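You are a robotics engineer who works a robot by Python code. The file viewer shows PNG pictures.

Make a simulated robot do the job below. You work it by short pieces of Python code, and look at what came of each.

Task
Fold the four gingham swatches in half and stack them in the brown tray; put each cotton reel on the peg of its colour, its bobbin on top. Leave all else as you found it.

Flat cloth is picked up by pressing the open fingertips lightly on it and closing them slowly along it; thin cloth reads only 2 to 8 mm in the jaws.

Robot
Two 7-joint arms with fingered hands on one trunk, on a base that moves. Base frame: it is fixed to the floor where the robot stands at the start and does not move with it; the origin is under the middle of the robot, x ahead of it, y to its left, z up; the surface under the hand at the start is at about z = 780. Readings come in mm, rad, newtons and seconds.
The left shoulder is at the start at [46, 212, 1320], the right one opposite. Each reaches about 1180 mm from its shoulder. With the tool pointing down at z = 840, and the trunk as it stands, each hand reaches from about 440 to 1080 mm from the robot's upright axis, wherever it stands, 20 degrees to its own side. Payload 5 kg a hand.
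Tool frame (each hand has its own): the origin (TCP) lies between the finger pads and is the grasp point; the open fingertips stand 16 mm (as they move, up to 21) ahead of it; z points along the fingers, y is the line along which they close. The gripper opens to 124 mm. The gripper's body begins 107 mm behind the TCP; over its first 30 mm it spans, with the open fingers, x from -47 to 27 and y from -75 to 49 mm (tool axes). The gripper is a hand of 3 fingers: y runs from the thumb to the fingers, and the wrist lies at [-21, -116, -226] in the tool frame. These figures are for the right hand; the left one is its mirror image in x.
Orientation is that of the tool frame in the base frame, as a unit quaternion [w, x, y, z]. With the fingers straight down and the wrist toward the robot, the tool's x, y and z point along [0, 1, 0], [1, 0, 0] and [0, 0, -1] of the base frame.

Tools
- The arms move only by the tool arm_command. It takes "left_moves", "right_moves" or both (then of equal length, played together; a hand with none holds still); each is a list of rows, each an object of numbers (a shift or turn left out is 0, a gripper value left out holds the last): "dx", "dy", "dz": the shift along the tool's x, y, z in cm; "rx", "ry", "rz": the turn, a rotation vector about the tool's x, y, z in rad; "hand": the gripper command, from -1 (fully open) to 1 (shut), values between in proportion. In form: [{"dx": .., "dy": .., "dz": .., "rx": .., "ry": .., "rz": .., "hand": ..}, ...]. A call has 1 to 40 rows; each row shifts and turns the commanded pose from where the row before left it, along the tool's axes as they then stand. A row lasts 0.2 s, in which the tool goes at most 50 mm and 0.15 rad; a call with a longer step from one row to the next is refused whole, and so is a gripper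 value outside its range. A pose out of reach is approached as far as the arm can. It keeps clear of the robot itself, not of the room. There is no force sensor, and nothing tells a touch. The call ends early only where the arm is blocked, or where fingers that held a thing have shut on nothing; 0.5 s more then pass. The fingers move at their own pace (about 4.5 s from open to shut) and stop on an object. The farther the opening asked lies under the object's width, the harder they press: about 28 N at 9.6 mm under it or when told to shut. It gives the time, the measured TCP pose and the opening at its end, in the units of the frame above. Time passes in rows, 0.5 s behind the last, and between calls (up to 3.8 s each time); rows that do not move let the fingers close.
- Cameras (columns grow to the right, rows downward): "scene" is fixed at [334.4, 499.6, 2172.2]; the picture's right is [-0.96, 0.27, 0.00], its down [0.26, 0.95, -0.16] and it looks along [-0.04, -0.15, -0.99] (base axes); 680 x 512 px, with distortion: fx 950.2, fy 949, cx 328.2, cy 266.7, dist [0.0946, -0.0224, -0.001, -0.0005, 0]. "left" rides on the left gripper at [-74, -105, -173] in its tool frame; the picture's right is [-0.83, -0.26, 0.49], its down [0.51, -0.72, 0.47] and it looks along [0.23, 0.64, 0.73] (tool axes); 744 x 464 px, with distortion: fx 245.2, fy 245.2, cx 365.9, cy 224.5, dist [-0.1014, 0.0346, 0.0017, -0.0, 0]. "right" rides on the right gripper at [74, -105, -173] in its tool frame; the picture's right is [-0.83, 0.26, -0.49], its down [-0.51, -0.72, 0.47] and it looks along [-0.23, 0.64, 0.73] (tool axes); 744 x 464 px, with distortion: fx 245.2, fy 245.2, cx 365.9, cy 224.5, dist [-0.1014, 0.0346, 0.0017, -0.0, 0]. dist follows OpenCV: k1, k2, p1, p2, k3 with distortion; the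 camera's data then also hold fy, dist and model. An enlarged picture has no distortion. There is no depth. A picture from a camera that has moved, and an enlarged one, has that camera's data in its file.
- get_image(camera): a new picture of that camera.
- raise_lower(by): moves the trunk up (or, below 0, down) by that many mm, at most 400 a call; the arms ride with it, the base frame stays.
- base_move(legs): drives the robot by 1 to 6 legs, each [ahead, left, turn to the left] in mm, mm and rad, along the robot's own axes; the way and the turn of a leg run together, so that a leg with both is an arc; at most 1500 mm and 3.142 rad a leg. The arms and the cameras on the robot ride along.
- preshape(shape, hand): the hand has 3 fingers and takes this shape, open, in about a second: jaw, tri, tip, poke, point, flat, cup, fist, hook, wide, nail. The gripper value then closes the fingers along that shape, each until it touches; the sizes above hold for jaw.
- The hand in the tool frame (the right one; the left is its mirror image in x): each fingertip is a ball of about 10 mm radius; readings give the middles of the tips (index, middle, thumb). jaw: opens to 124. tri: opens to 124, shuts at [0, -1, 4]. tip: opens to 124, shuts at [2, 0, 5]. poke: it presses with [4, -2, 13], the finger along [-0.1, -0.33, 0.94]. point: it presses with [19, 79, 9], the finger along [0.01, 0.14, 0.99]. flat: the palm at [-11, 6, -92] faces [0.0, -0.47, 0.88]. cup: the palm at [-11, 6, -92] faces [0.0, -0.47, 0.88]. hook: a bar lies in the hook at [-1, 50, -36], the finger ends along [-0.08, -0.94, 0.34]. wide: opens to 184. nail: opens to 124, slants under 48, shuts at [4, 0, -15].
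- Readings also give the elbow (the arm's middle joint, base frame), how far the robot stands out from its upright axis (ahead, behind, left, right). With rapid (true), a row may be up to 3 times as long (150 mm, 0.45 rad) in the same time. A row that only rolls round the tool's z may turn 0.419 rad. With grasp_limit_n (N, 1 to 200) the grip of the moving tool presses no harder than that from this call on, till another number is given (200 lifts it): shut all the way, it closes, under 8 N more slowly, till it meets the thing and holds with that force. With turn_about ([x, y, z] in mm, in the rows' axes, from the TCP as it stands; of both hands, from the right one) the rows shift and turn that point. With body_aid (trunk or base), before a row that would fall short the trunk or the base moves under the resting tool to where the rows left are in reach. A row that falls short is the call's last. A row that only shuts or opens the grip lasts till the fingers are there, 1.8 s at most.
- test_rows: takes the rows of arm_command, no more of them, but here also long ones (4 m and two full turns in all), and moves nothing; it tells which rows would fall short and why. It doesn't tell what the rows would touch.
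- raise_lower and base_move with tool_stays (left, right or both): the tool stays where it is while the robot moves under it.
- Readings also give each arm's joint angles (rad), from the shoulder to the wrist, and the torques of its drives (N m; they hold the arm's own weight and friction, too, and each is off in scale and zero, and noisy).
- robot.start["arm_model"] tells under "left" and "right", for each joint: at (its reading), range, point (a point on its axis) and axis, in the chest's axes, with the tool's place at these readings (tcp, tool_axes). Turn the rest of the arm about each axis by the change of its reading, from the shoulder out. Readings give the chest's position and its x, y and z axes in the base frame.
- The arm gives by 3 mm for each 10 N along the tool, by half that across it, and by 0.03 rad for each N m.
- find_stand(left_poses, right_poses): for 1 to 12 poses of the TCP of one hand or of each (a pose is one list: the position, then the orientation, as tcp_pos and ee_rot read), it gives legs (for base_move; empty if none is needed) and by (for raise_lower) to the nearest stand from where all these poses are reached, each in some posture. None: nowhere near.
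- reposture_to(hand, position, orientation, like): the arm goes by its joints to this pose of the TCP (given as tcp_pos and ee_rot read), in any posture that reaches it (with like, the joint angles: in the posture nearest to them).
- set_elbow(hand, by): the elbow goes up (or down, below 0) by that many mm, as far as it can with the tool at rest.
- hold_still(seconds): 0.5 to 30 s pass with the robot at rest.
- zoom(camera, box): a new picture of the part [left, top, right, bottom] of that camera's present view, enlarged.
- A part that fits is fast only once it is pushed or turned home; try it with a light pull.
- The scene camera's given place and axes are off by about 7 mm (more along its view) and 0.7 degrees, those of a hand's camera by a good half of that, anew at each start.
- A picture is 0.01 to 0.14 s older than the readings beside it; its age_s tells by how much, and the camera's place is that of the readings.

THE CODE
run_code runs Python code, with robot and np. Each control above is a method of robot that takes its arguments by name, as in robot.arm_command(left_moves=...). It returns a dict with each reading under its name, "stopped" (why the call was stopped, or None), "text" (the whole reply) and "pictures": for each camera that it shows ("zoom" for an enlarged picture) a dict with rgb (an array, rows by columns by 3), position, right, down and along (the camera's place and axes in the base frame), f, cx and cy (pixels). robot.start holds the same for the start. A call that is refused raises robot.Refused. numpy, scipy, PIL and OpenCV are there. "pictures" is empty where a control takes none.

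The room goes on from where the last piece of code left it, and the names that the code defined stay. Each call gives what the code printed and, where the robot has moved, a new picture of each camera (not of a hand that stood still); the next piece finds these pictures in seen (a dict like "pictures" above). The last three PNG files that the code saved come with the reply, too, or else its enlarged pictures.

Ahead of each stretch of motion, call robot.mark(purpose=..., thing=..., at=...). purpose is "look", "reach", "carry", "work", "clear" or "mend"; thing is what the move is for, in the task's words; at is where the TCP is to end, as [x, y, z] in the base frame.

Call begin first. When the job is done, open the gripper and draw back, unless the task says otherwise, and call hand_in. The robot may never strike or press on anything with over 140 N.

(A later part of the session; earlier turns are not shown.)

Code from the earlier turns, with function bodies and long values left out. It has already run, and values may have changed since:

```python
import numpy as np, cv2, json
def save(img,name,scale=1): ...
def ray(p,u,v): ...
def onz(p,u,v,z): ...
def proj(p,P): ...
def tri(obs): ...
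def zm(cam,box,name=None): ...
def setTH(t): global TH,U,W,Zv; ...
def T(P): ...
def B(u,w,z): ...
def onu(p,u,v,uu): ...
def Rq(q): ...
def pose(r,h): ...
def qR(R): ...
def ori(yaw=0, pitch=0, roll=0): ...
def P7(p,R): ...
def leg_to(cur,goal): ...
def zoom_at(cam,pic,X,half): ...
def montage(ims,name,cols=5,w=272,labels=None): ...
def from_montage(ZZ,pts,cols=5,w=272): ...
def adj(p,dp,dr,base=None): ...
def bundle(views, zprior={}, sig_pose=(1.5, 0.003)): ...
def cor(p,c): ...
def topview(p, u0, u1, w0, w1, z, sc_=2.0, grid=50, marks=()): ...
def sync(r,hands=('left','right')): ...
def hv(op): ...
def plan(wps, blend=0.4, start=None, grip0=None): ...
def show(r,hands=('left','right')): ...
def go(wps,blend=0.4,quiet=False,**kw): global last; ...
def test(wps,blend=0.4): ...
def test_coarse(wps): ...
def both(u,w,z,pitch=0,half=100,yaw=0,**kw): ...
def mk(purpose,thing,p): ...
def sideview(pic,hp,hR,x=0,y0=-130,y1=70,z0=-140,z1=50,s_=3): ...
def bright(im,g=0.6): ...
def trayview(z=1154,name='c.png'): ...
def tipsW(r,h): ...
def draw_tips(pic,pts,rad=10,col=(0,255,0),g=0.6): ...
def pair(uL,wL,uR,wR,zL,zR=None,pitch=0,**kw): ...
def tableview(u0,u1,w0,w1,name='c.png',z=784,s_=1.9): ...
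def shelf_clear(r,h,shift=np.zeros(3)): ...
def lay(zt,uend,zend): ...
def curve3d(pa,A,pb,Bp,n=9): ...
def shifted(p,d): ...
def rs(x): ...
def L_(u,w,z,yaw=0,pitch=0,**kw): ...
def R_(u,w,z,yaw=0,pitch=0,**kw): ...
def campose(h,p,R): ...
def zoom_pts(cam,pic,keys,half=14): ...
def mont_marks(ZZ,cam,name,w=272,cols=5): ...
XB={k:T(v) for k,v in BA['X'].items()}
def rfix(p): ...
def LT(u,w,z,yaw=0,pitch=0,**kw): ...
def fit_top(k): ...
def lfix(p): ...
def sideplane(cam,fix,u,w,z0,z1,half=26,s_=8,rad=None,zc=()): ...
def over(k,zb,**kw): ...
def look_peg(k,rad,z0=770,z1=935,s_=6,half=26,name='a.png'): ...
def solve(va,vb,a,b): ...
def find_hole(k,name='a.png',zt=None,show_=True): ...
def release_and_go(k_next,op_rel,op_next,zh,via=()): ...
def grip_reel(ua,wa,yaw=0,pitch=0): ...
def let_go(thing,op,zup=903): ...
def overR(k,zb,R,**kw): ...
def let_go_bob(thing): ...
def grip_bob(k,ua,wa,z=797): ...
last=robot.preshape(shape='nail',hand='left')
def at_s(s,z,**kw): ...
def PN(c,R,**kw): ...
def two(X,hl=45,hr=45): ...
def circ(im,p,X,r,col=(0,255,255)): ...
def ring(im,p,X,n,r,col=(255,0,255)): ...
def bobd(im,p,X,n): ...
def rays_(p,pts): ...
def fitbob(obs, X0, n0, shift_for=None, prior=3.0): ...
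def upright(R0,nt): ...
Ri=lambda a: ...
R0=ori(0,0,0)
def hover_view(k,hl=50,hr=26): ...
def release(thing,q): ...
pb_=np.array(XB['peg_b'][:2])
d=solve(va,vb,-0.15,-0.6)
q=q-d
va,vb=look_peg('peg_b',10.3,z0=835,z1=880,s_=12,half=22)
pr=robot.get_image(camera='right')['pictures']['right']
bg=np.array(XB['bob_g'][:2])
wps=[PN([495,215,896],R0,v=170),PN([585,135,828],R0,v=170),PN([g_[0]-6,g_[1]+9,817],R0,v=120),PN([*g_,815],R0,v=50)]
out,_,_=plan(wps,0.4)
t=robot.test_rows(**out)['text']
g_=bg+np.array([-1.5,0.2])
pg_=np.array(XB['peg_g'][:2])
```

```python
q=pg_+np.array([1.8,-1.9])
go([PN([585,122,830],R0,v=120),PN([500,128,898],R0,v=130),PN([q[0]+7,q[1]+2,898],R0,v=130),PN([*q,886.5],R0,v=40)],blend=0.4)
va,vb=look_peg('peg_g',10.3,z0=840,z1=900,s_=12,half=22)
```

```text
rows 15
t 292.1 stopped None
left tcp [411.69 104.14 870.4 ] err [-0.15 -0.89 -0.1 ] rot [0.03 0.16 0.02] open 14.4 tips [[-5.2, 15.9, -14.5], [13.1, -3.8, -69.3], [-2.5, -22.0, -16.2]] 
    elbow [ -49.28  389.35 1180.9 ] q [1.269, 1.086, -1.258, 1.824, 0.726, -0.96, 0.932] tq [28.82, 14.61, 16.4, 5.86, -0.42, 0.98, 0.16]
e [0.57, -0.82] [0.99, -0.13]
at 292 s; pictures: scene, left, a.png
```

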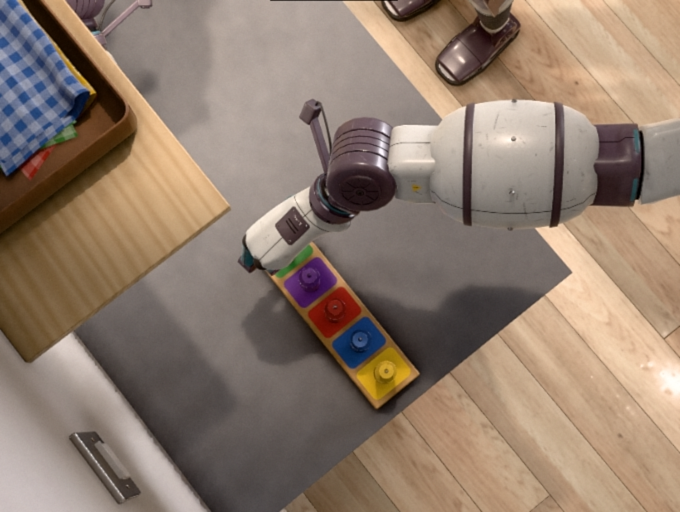

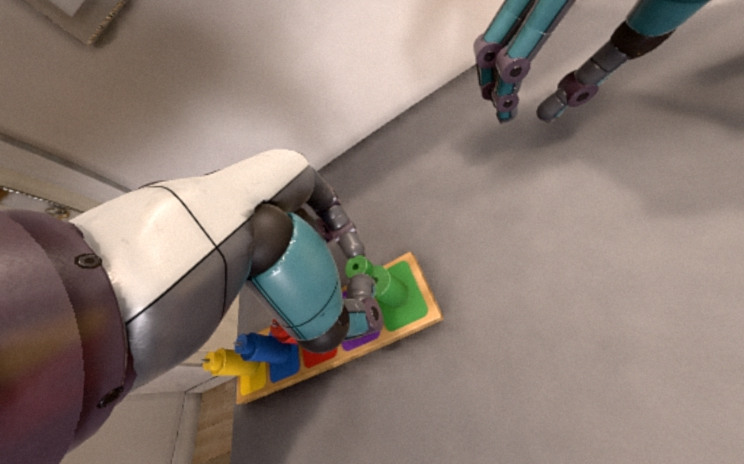

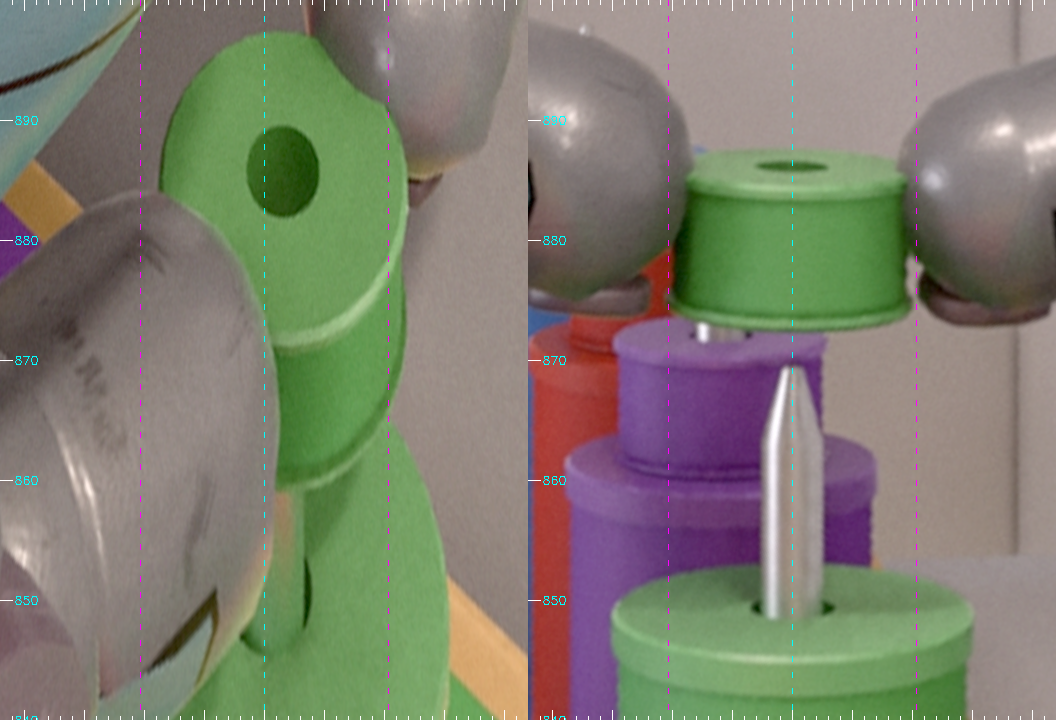

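```python
d=solve(va,vb,0.7,-0.15); print(d); q=q-d*np.array([0.5,0.9])
go([PN([*q,884],R0,v=15),PN([*q,861.5],R0,v=28)],blend=0.15)
va,vb=look_peg('peg_g',10.3,z0=835,z1=880,s_=12,half=22)
```

```text
[-0.29 -1.06]
rows 6
t 293.6 stopped None
left tcp [411.53 105.74 845.3 ] err [-0.46 -0.24 -0.2 ] rot [-0.13  0.19  0.02] open 14.4 tips [[-5.2, 15.9, -14.5], [13.1, -3.8, -69.3], [-2.5, -22.0, -16.2]] 
    elbow [ -49.35  385.01 1171.1 ] q [1.237, 1.072, -1.262, 1.794, 0.696, -0.927, 0.939] tq [28.08, 15.91, 16.46, 6.37, -0.46, 0.94, 0.16]
e [0.56, -0.83] [0.99, -0.13]
at 294 s; pictures: scene, left, a.png
```

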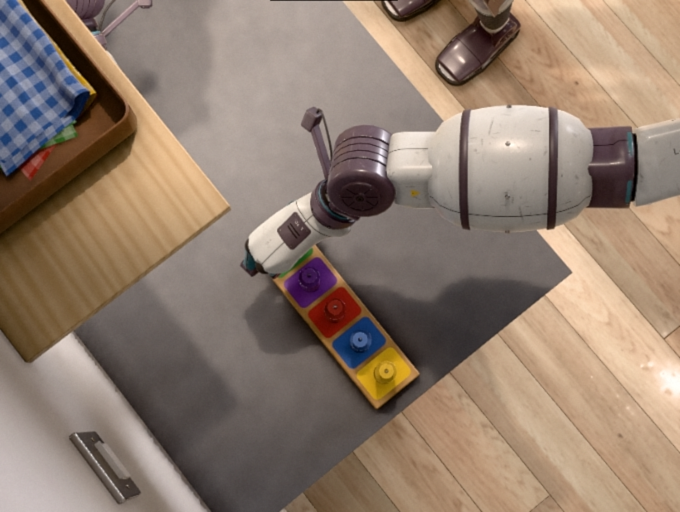

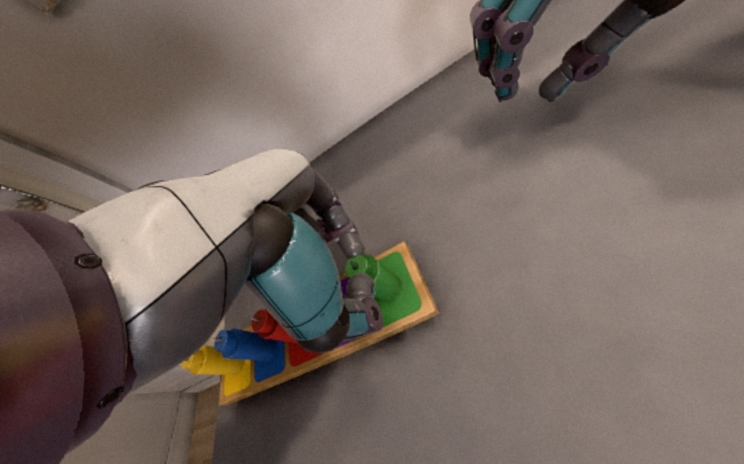

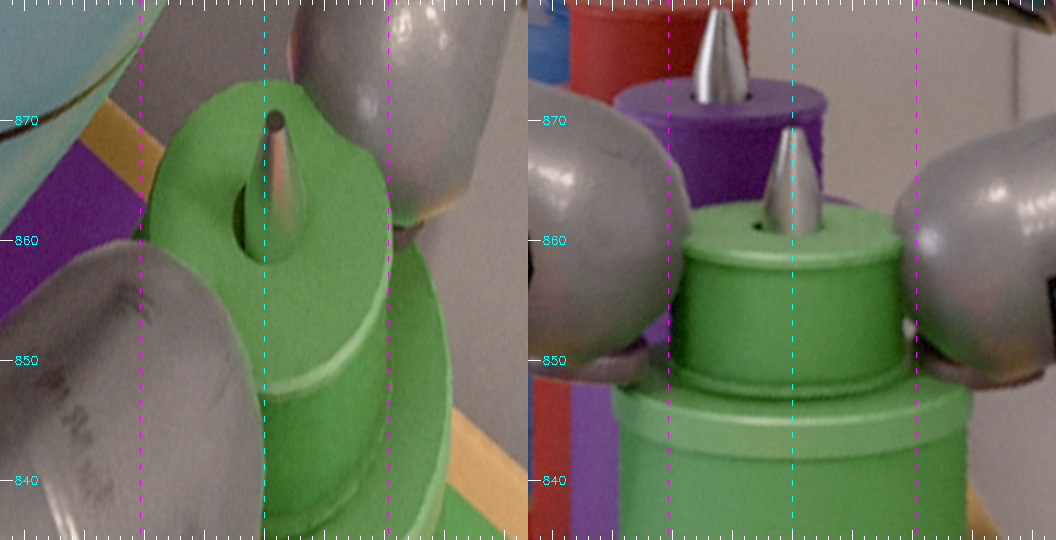

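```python
endL=PN([250,170,950],R0)['left']
wr=R_(300,-230,910,45,20)
w2=[dict(left=PN([345,125,930],R0)['left'],right=R_(420,-160,868,60,26)['right'],gl=-1.0,gr=-1.0,v=110),dict(left=endL,right=wr['right'],v=110)]
mk('clear','green bobbin',endL[0])
go([PN([*q,861.5],R0,t=0.7,gl=hv(31)),PN([*q,872],R0,v=60),PN([*q,903],R0,v=110)],blend=0.2,quiet=True)
out,_,_=plan(w2,0.5); t=robot.test_rows(**out)['text']; print(t)
assert 'fall short' not in t or 'every row is in reach' in t
go(w2,blend=0.5,grasp_limit_n=200)
ps=cor(robot.get_image(camera='scene')['pictures']['scene'],'scene')
save(zm('scene',[225,205,445,415])['rgb'],'a.png')
pl=robot.get_image(camera='left')['pictures']['left']; pr=robot.get_image(camera='right')['pictures']['right']
save(bright(zoom_at('right',rfix(pr),B(408,212,840),70)['rgb'],0.8),'b.png')
save(zm('scene',[0,0,170,240])['rgb'],'c.png')
```

```text
every row is in reach
left fingertips at the last pose, as now bent (base frame): [[185.0, 270.0, 949.0], [151.0, 273.0, 991.0], [137.0, 250.0, 950.0]]
right fingertips at the last pose, as now bent (base frame): [[367.0, -65.0, 913.0], [389.0, -75.0, 913.0], [359.0, -108.0, 900.0]]
rows 13
t 299.3 stopped None
left tcp [252.65 175.71 933.4 ] err [-0.45 -0.99 -0.6 ] rot [0.   0.   0.02] open 109.6 tips [[-0.2, 70.9, 3.7], [13.0, -3.7, -57.4], [-0.1, -71.9, 1.1]] 
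    elbow [-199.86  457.06 1283.1 ] q [1.175, 1.494, -1.218, 2.201, 0.752, -0.881, 1.007] tq [17.23, 20.9, 14.74, 5.71, -0.3, 0.75, 0.2]
right tcp [ 298.98 -229.94  910.2 ] err [-1.02  0.06  0.2 ] rot [0.33 0.01 0.07] open 116.1 tips [[8.7, 70.7, 5.1], [-15.9, 72.4, 4.9], [0.2, -71.2, 2.3]] 
    elbow [  36.59 -784.05 1179.9 ] q [1.475, 0.867, -1.651, 2.122, 0.314, -0.607, 1.011] tq [28.01, 4.85, 21.9, 6.81, -0.34, 0.91, 0.61]
at 300 s; pictures: scene, right, left, a.png, b.png, c.png
```

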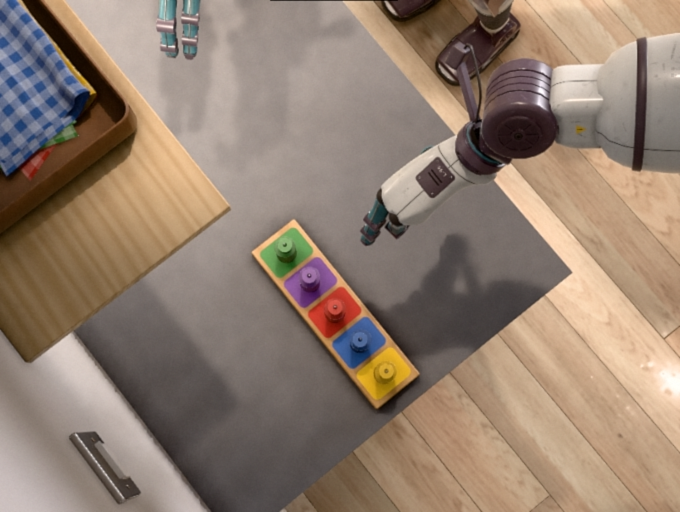

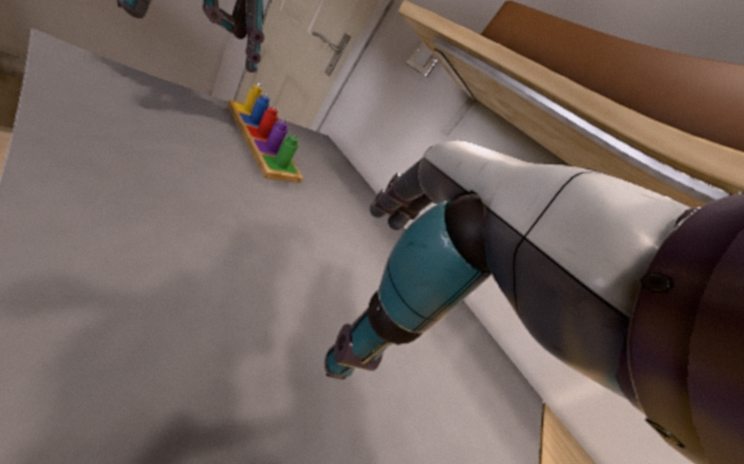

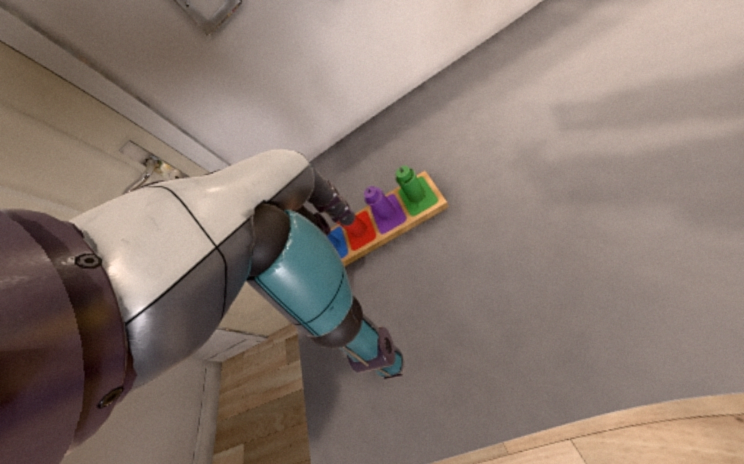

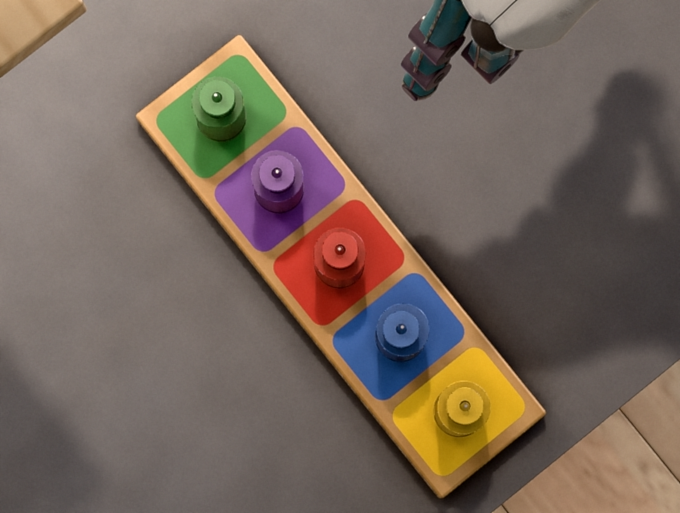

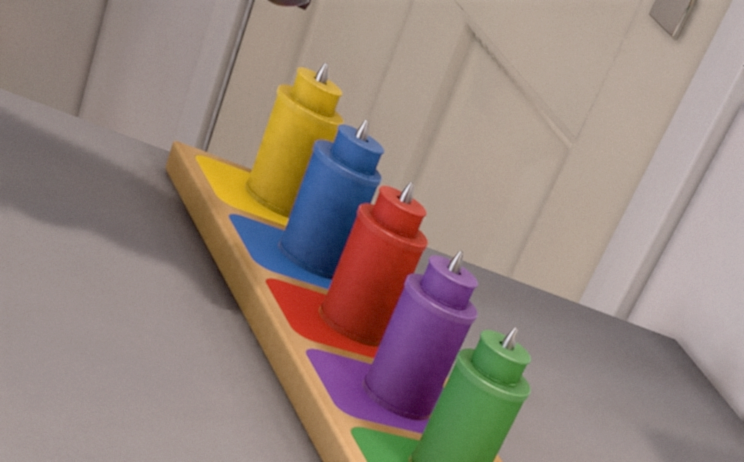

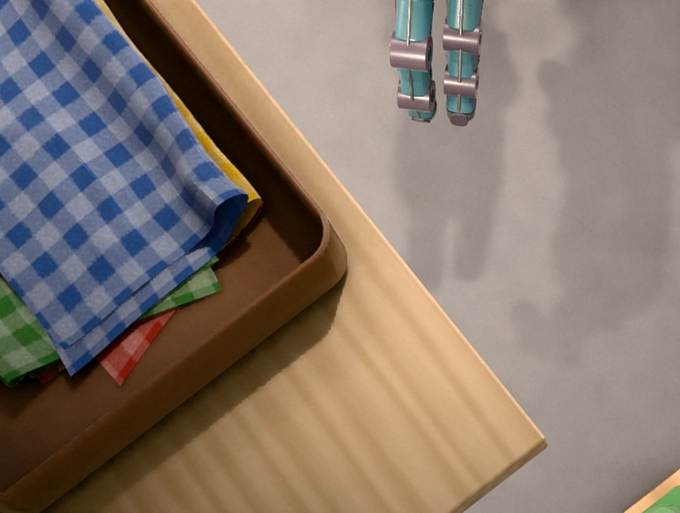

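```python
s0=robot.start['pictures']['scene']['rgb']; s1=robot.get_image(camera='scene')['pictures']['scene']['rgb']
save(np.hstack([s0,s1]),'a.png')
save(bright(zm('right',[380,0,744,220])['rgb'],0.8),'b.png')
```

```text
at 302 s; pictures: a.png, b.png
```

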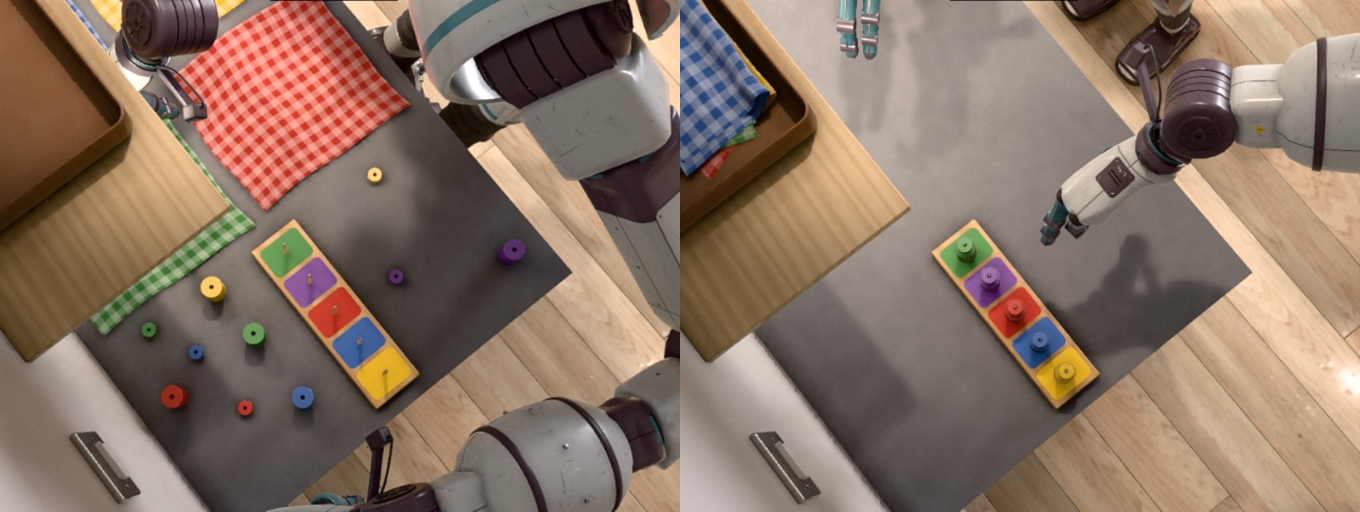

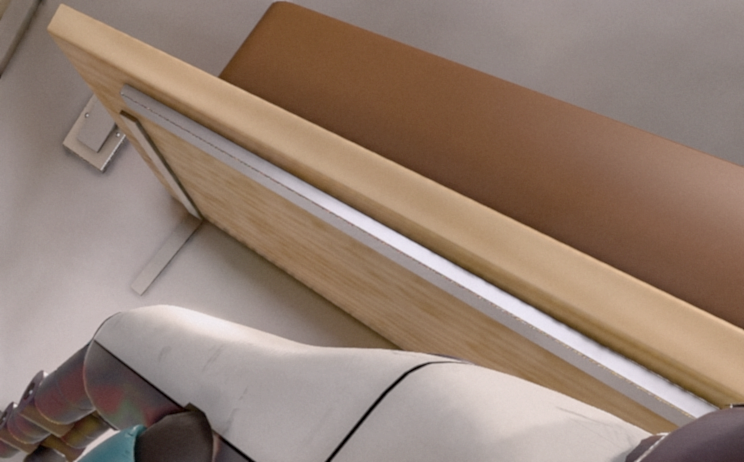

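Request:
hand_in()

```text
Handed in.
```

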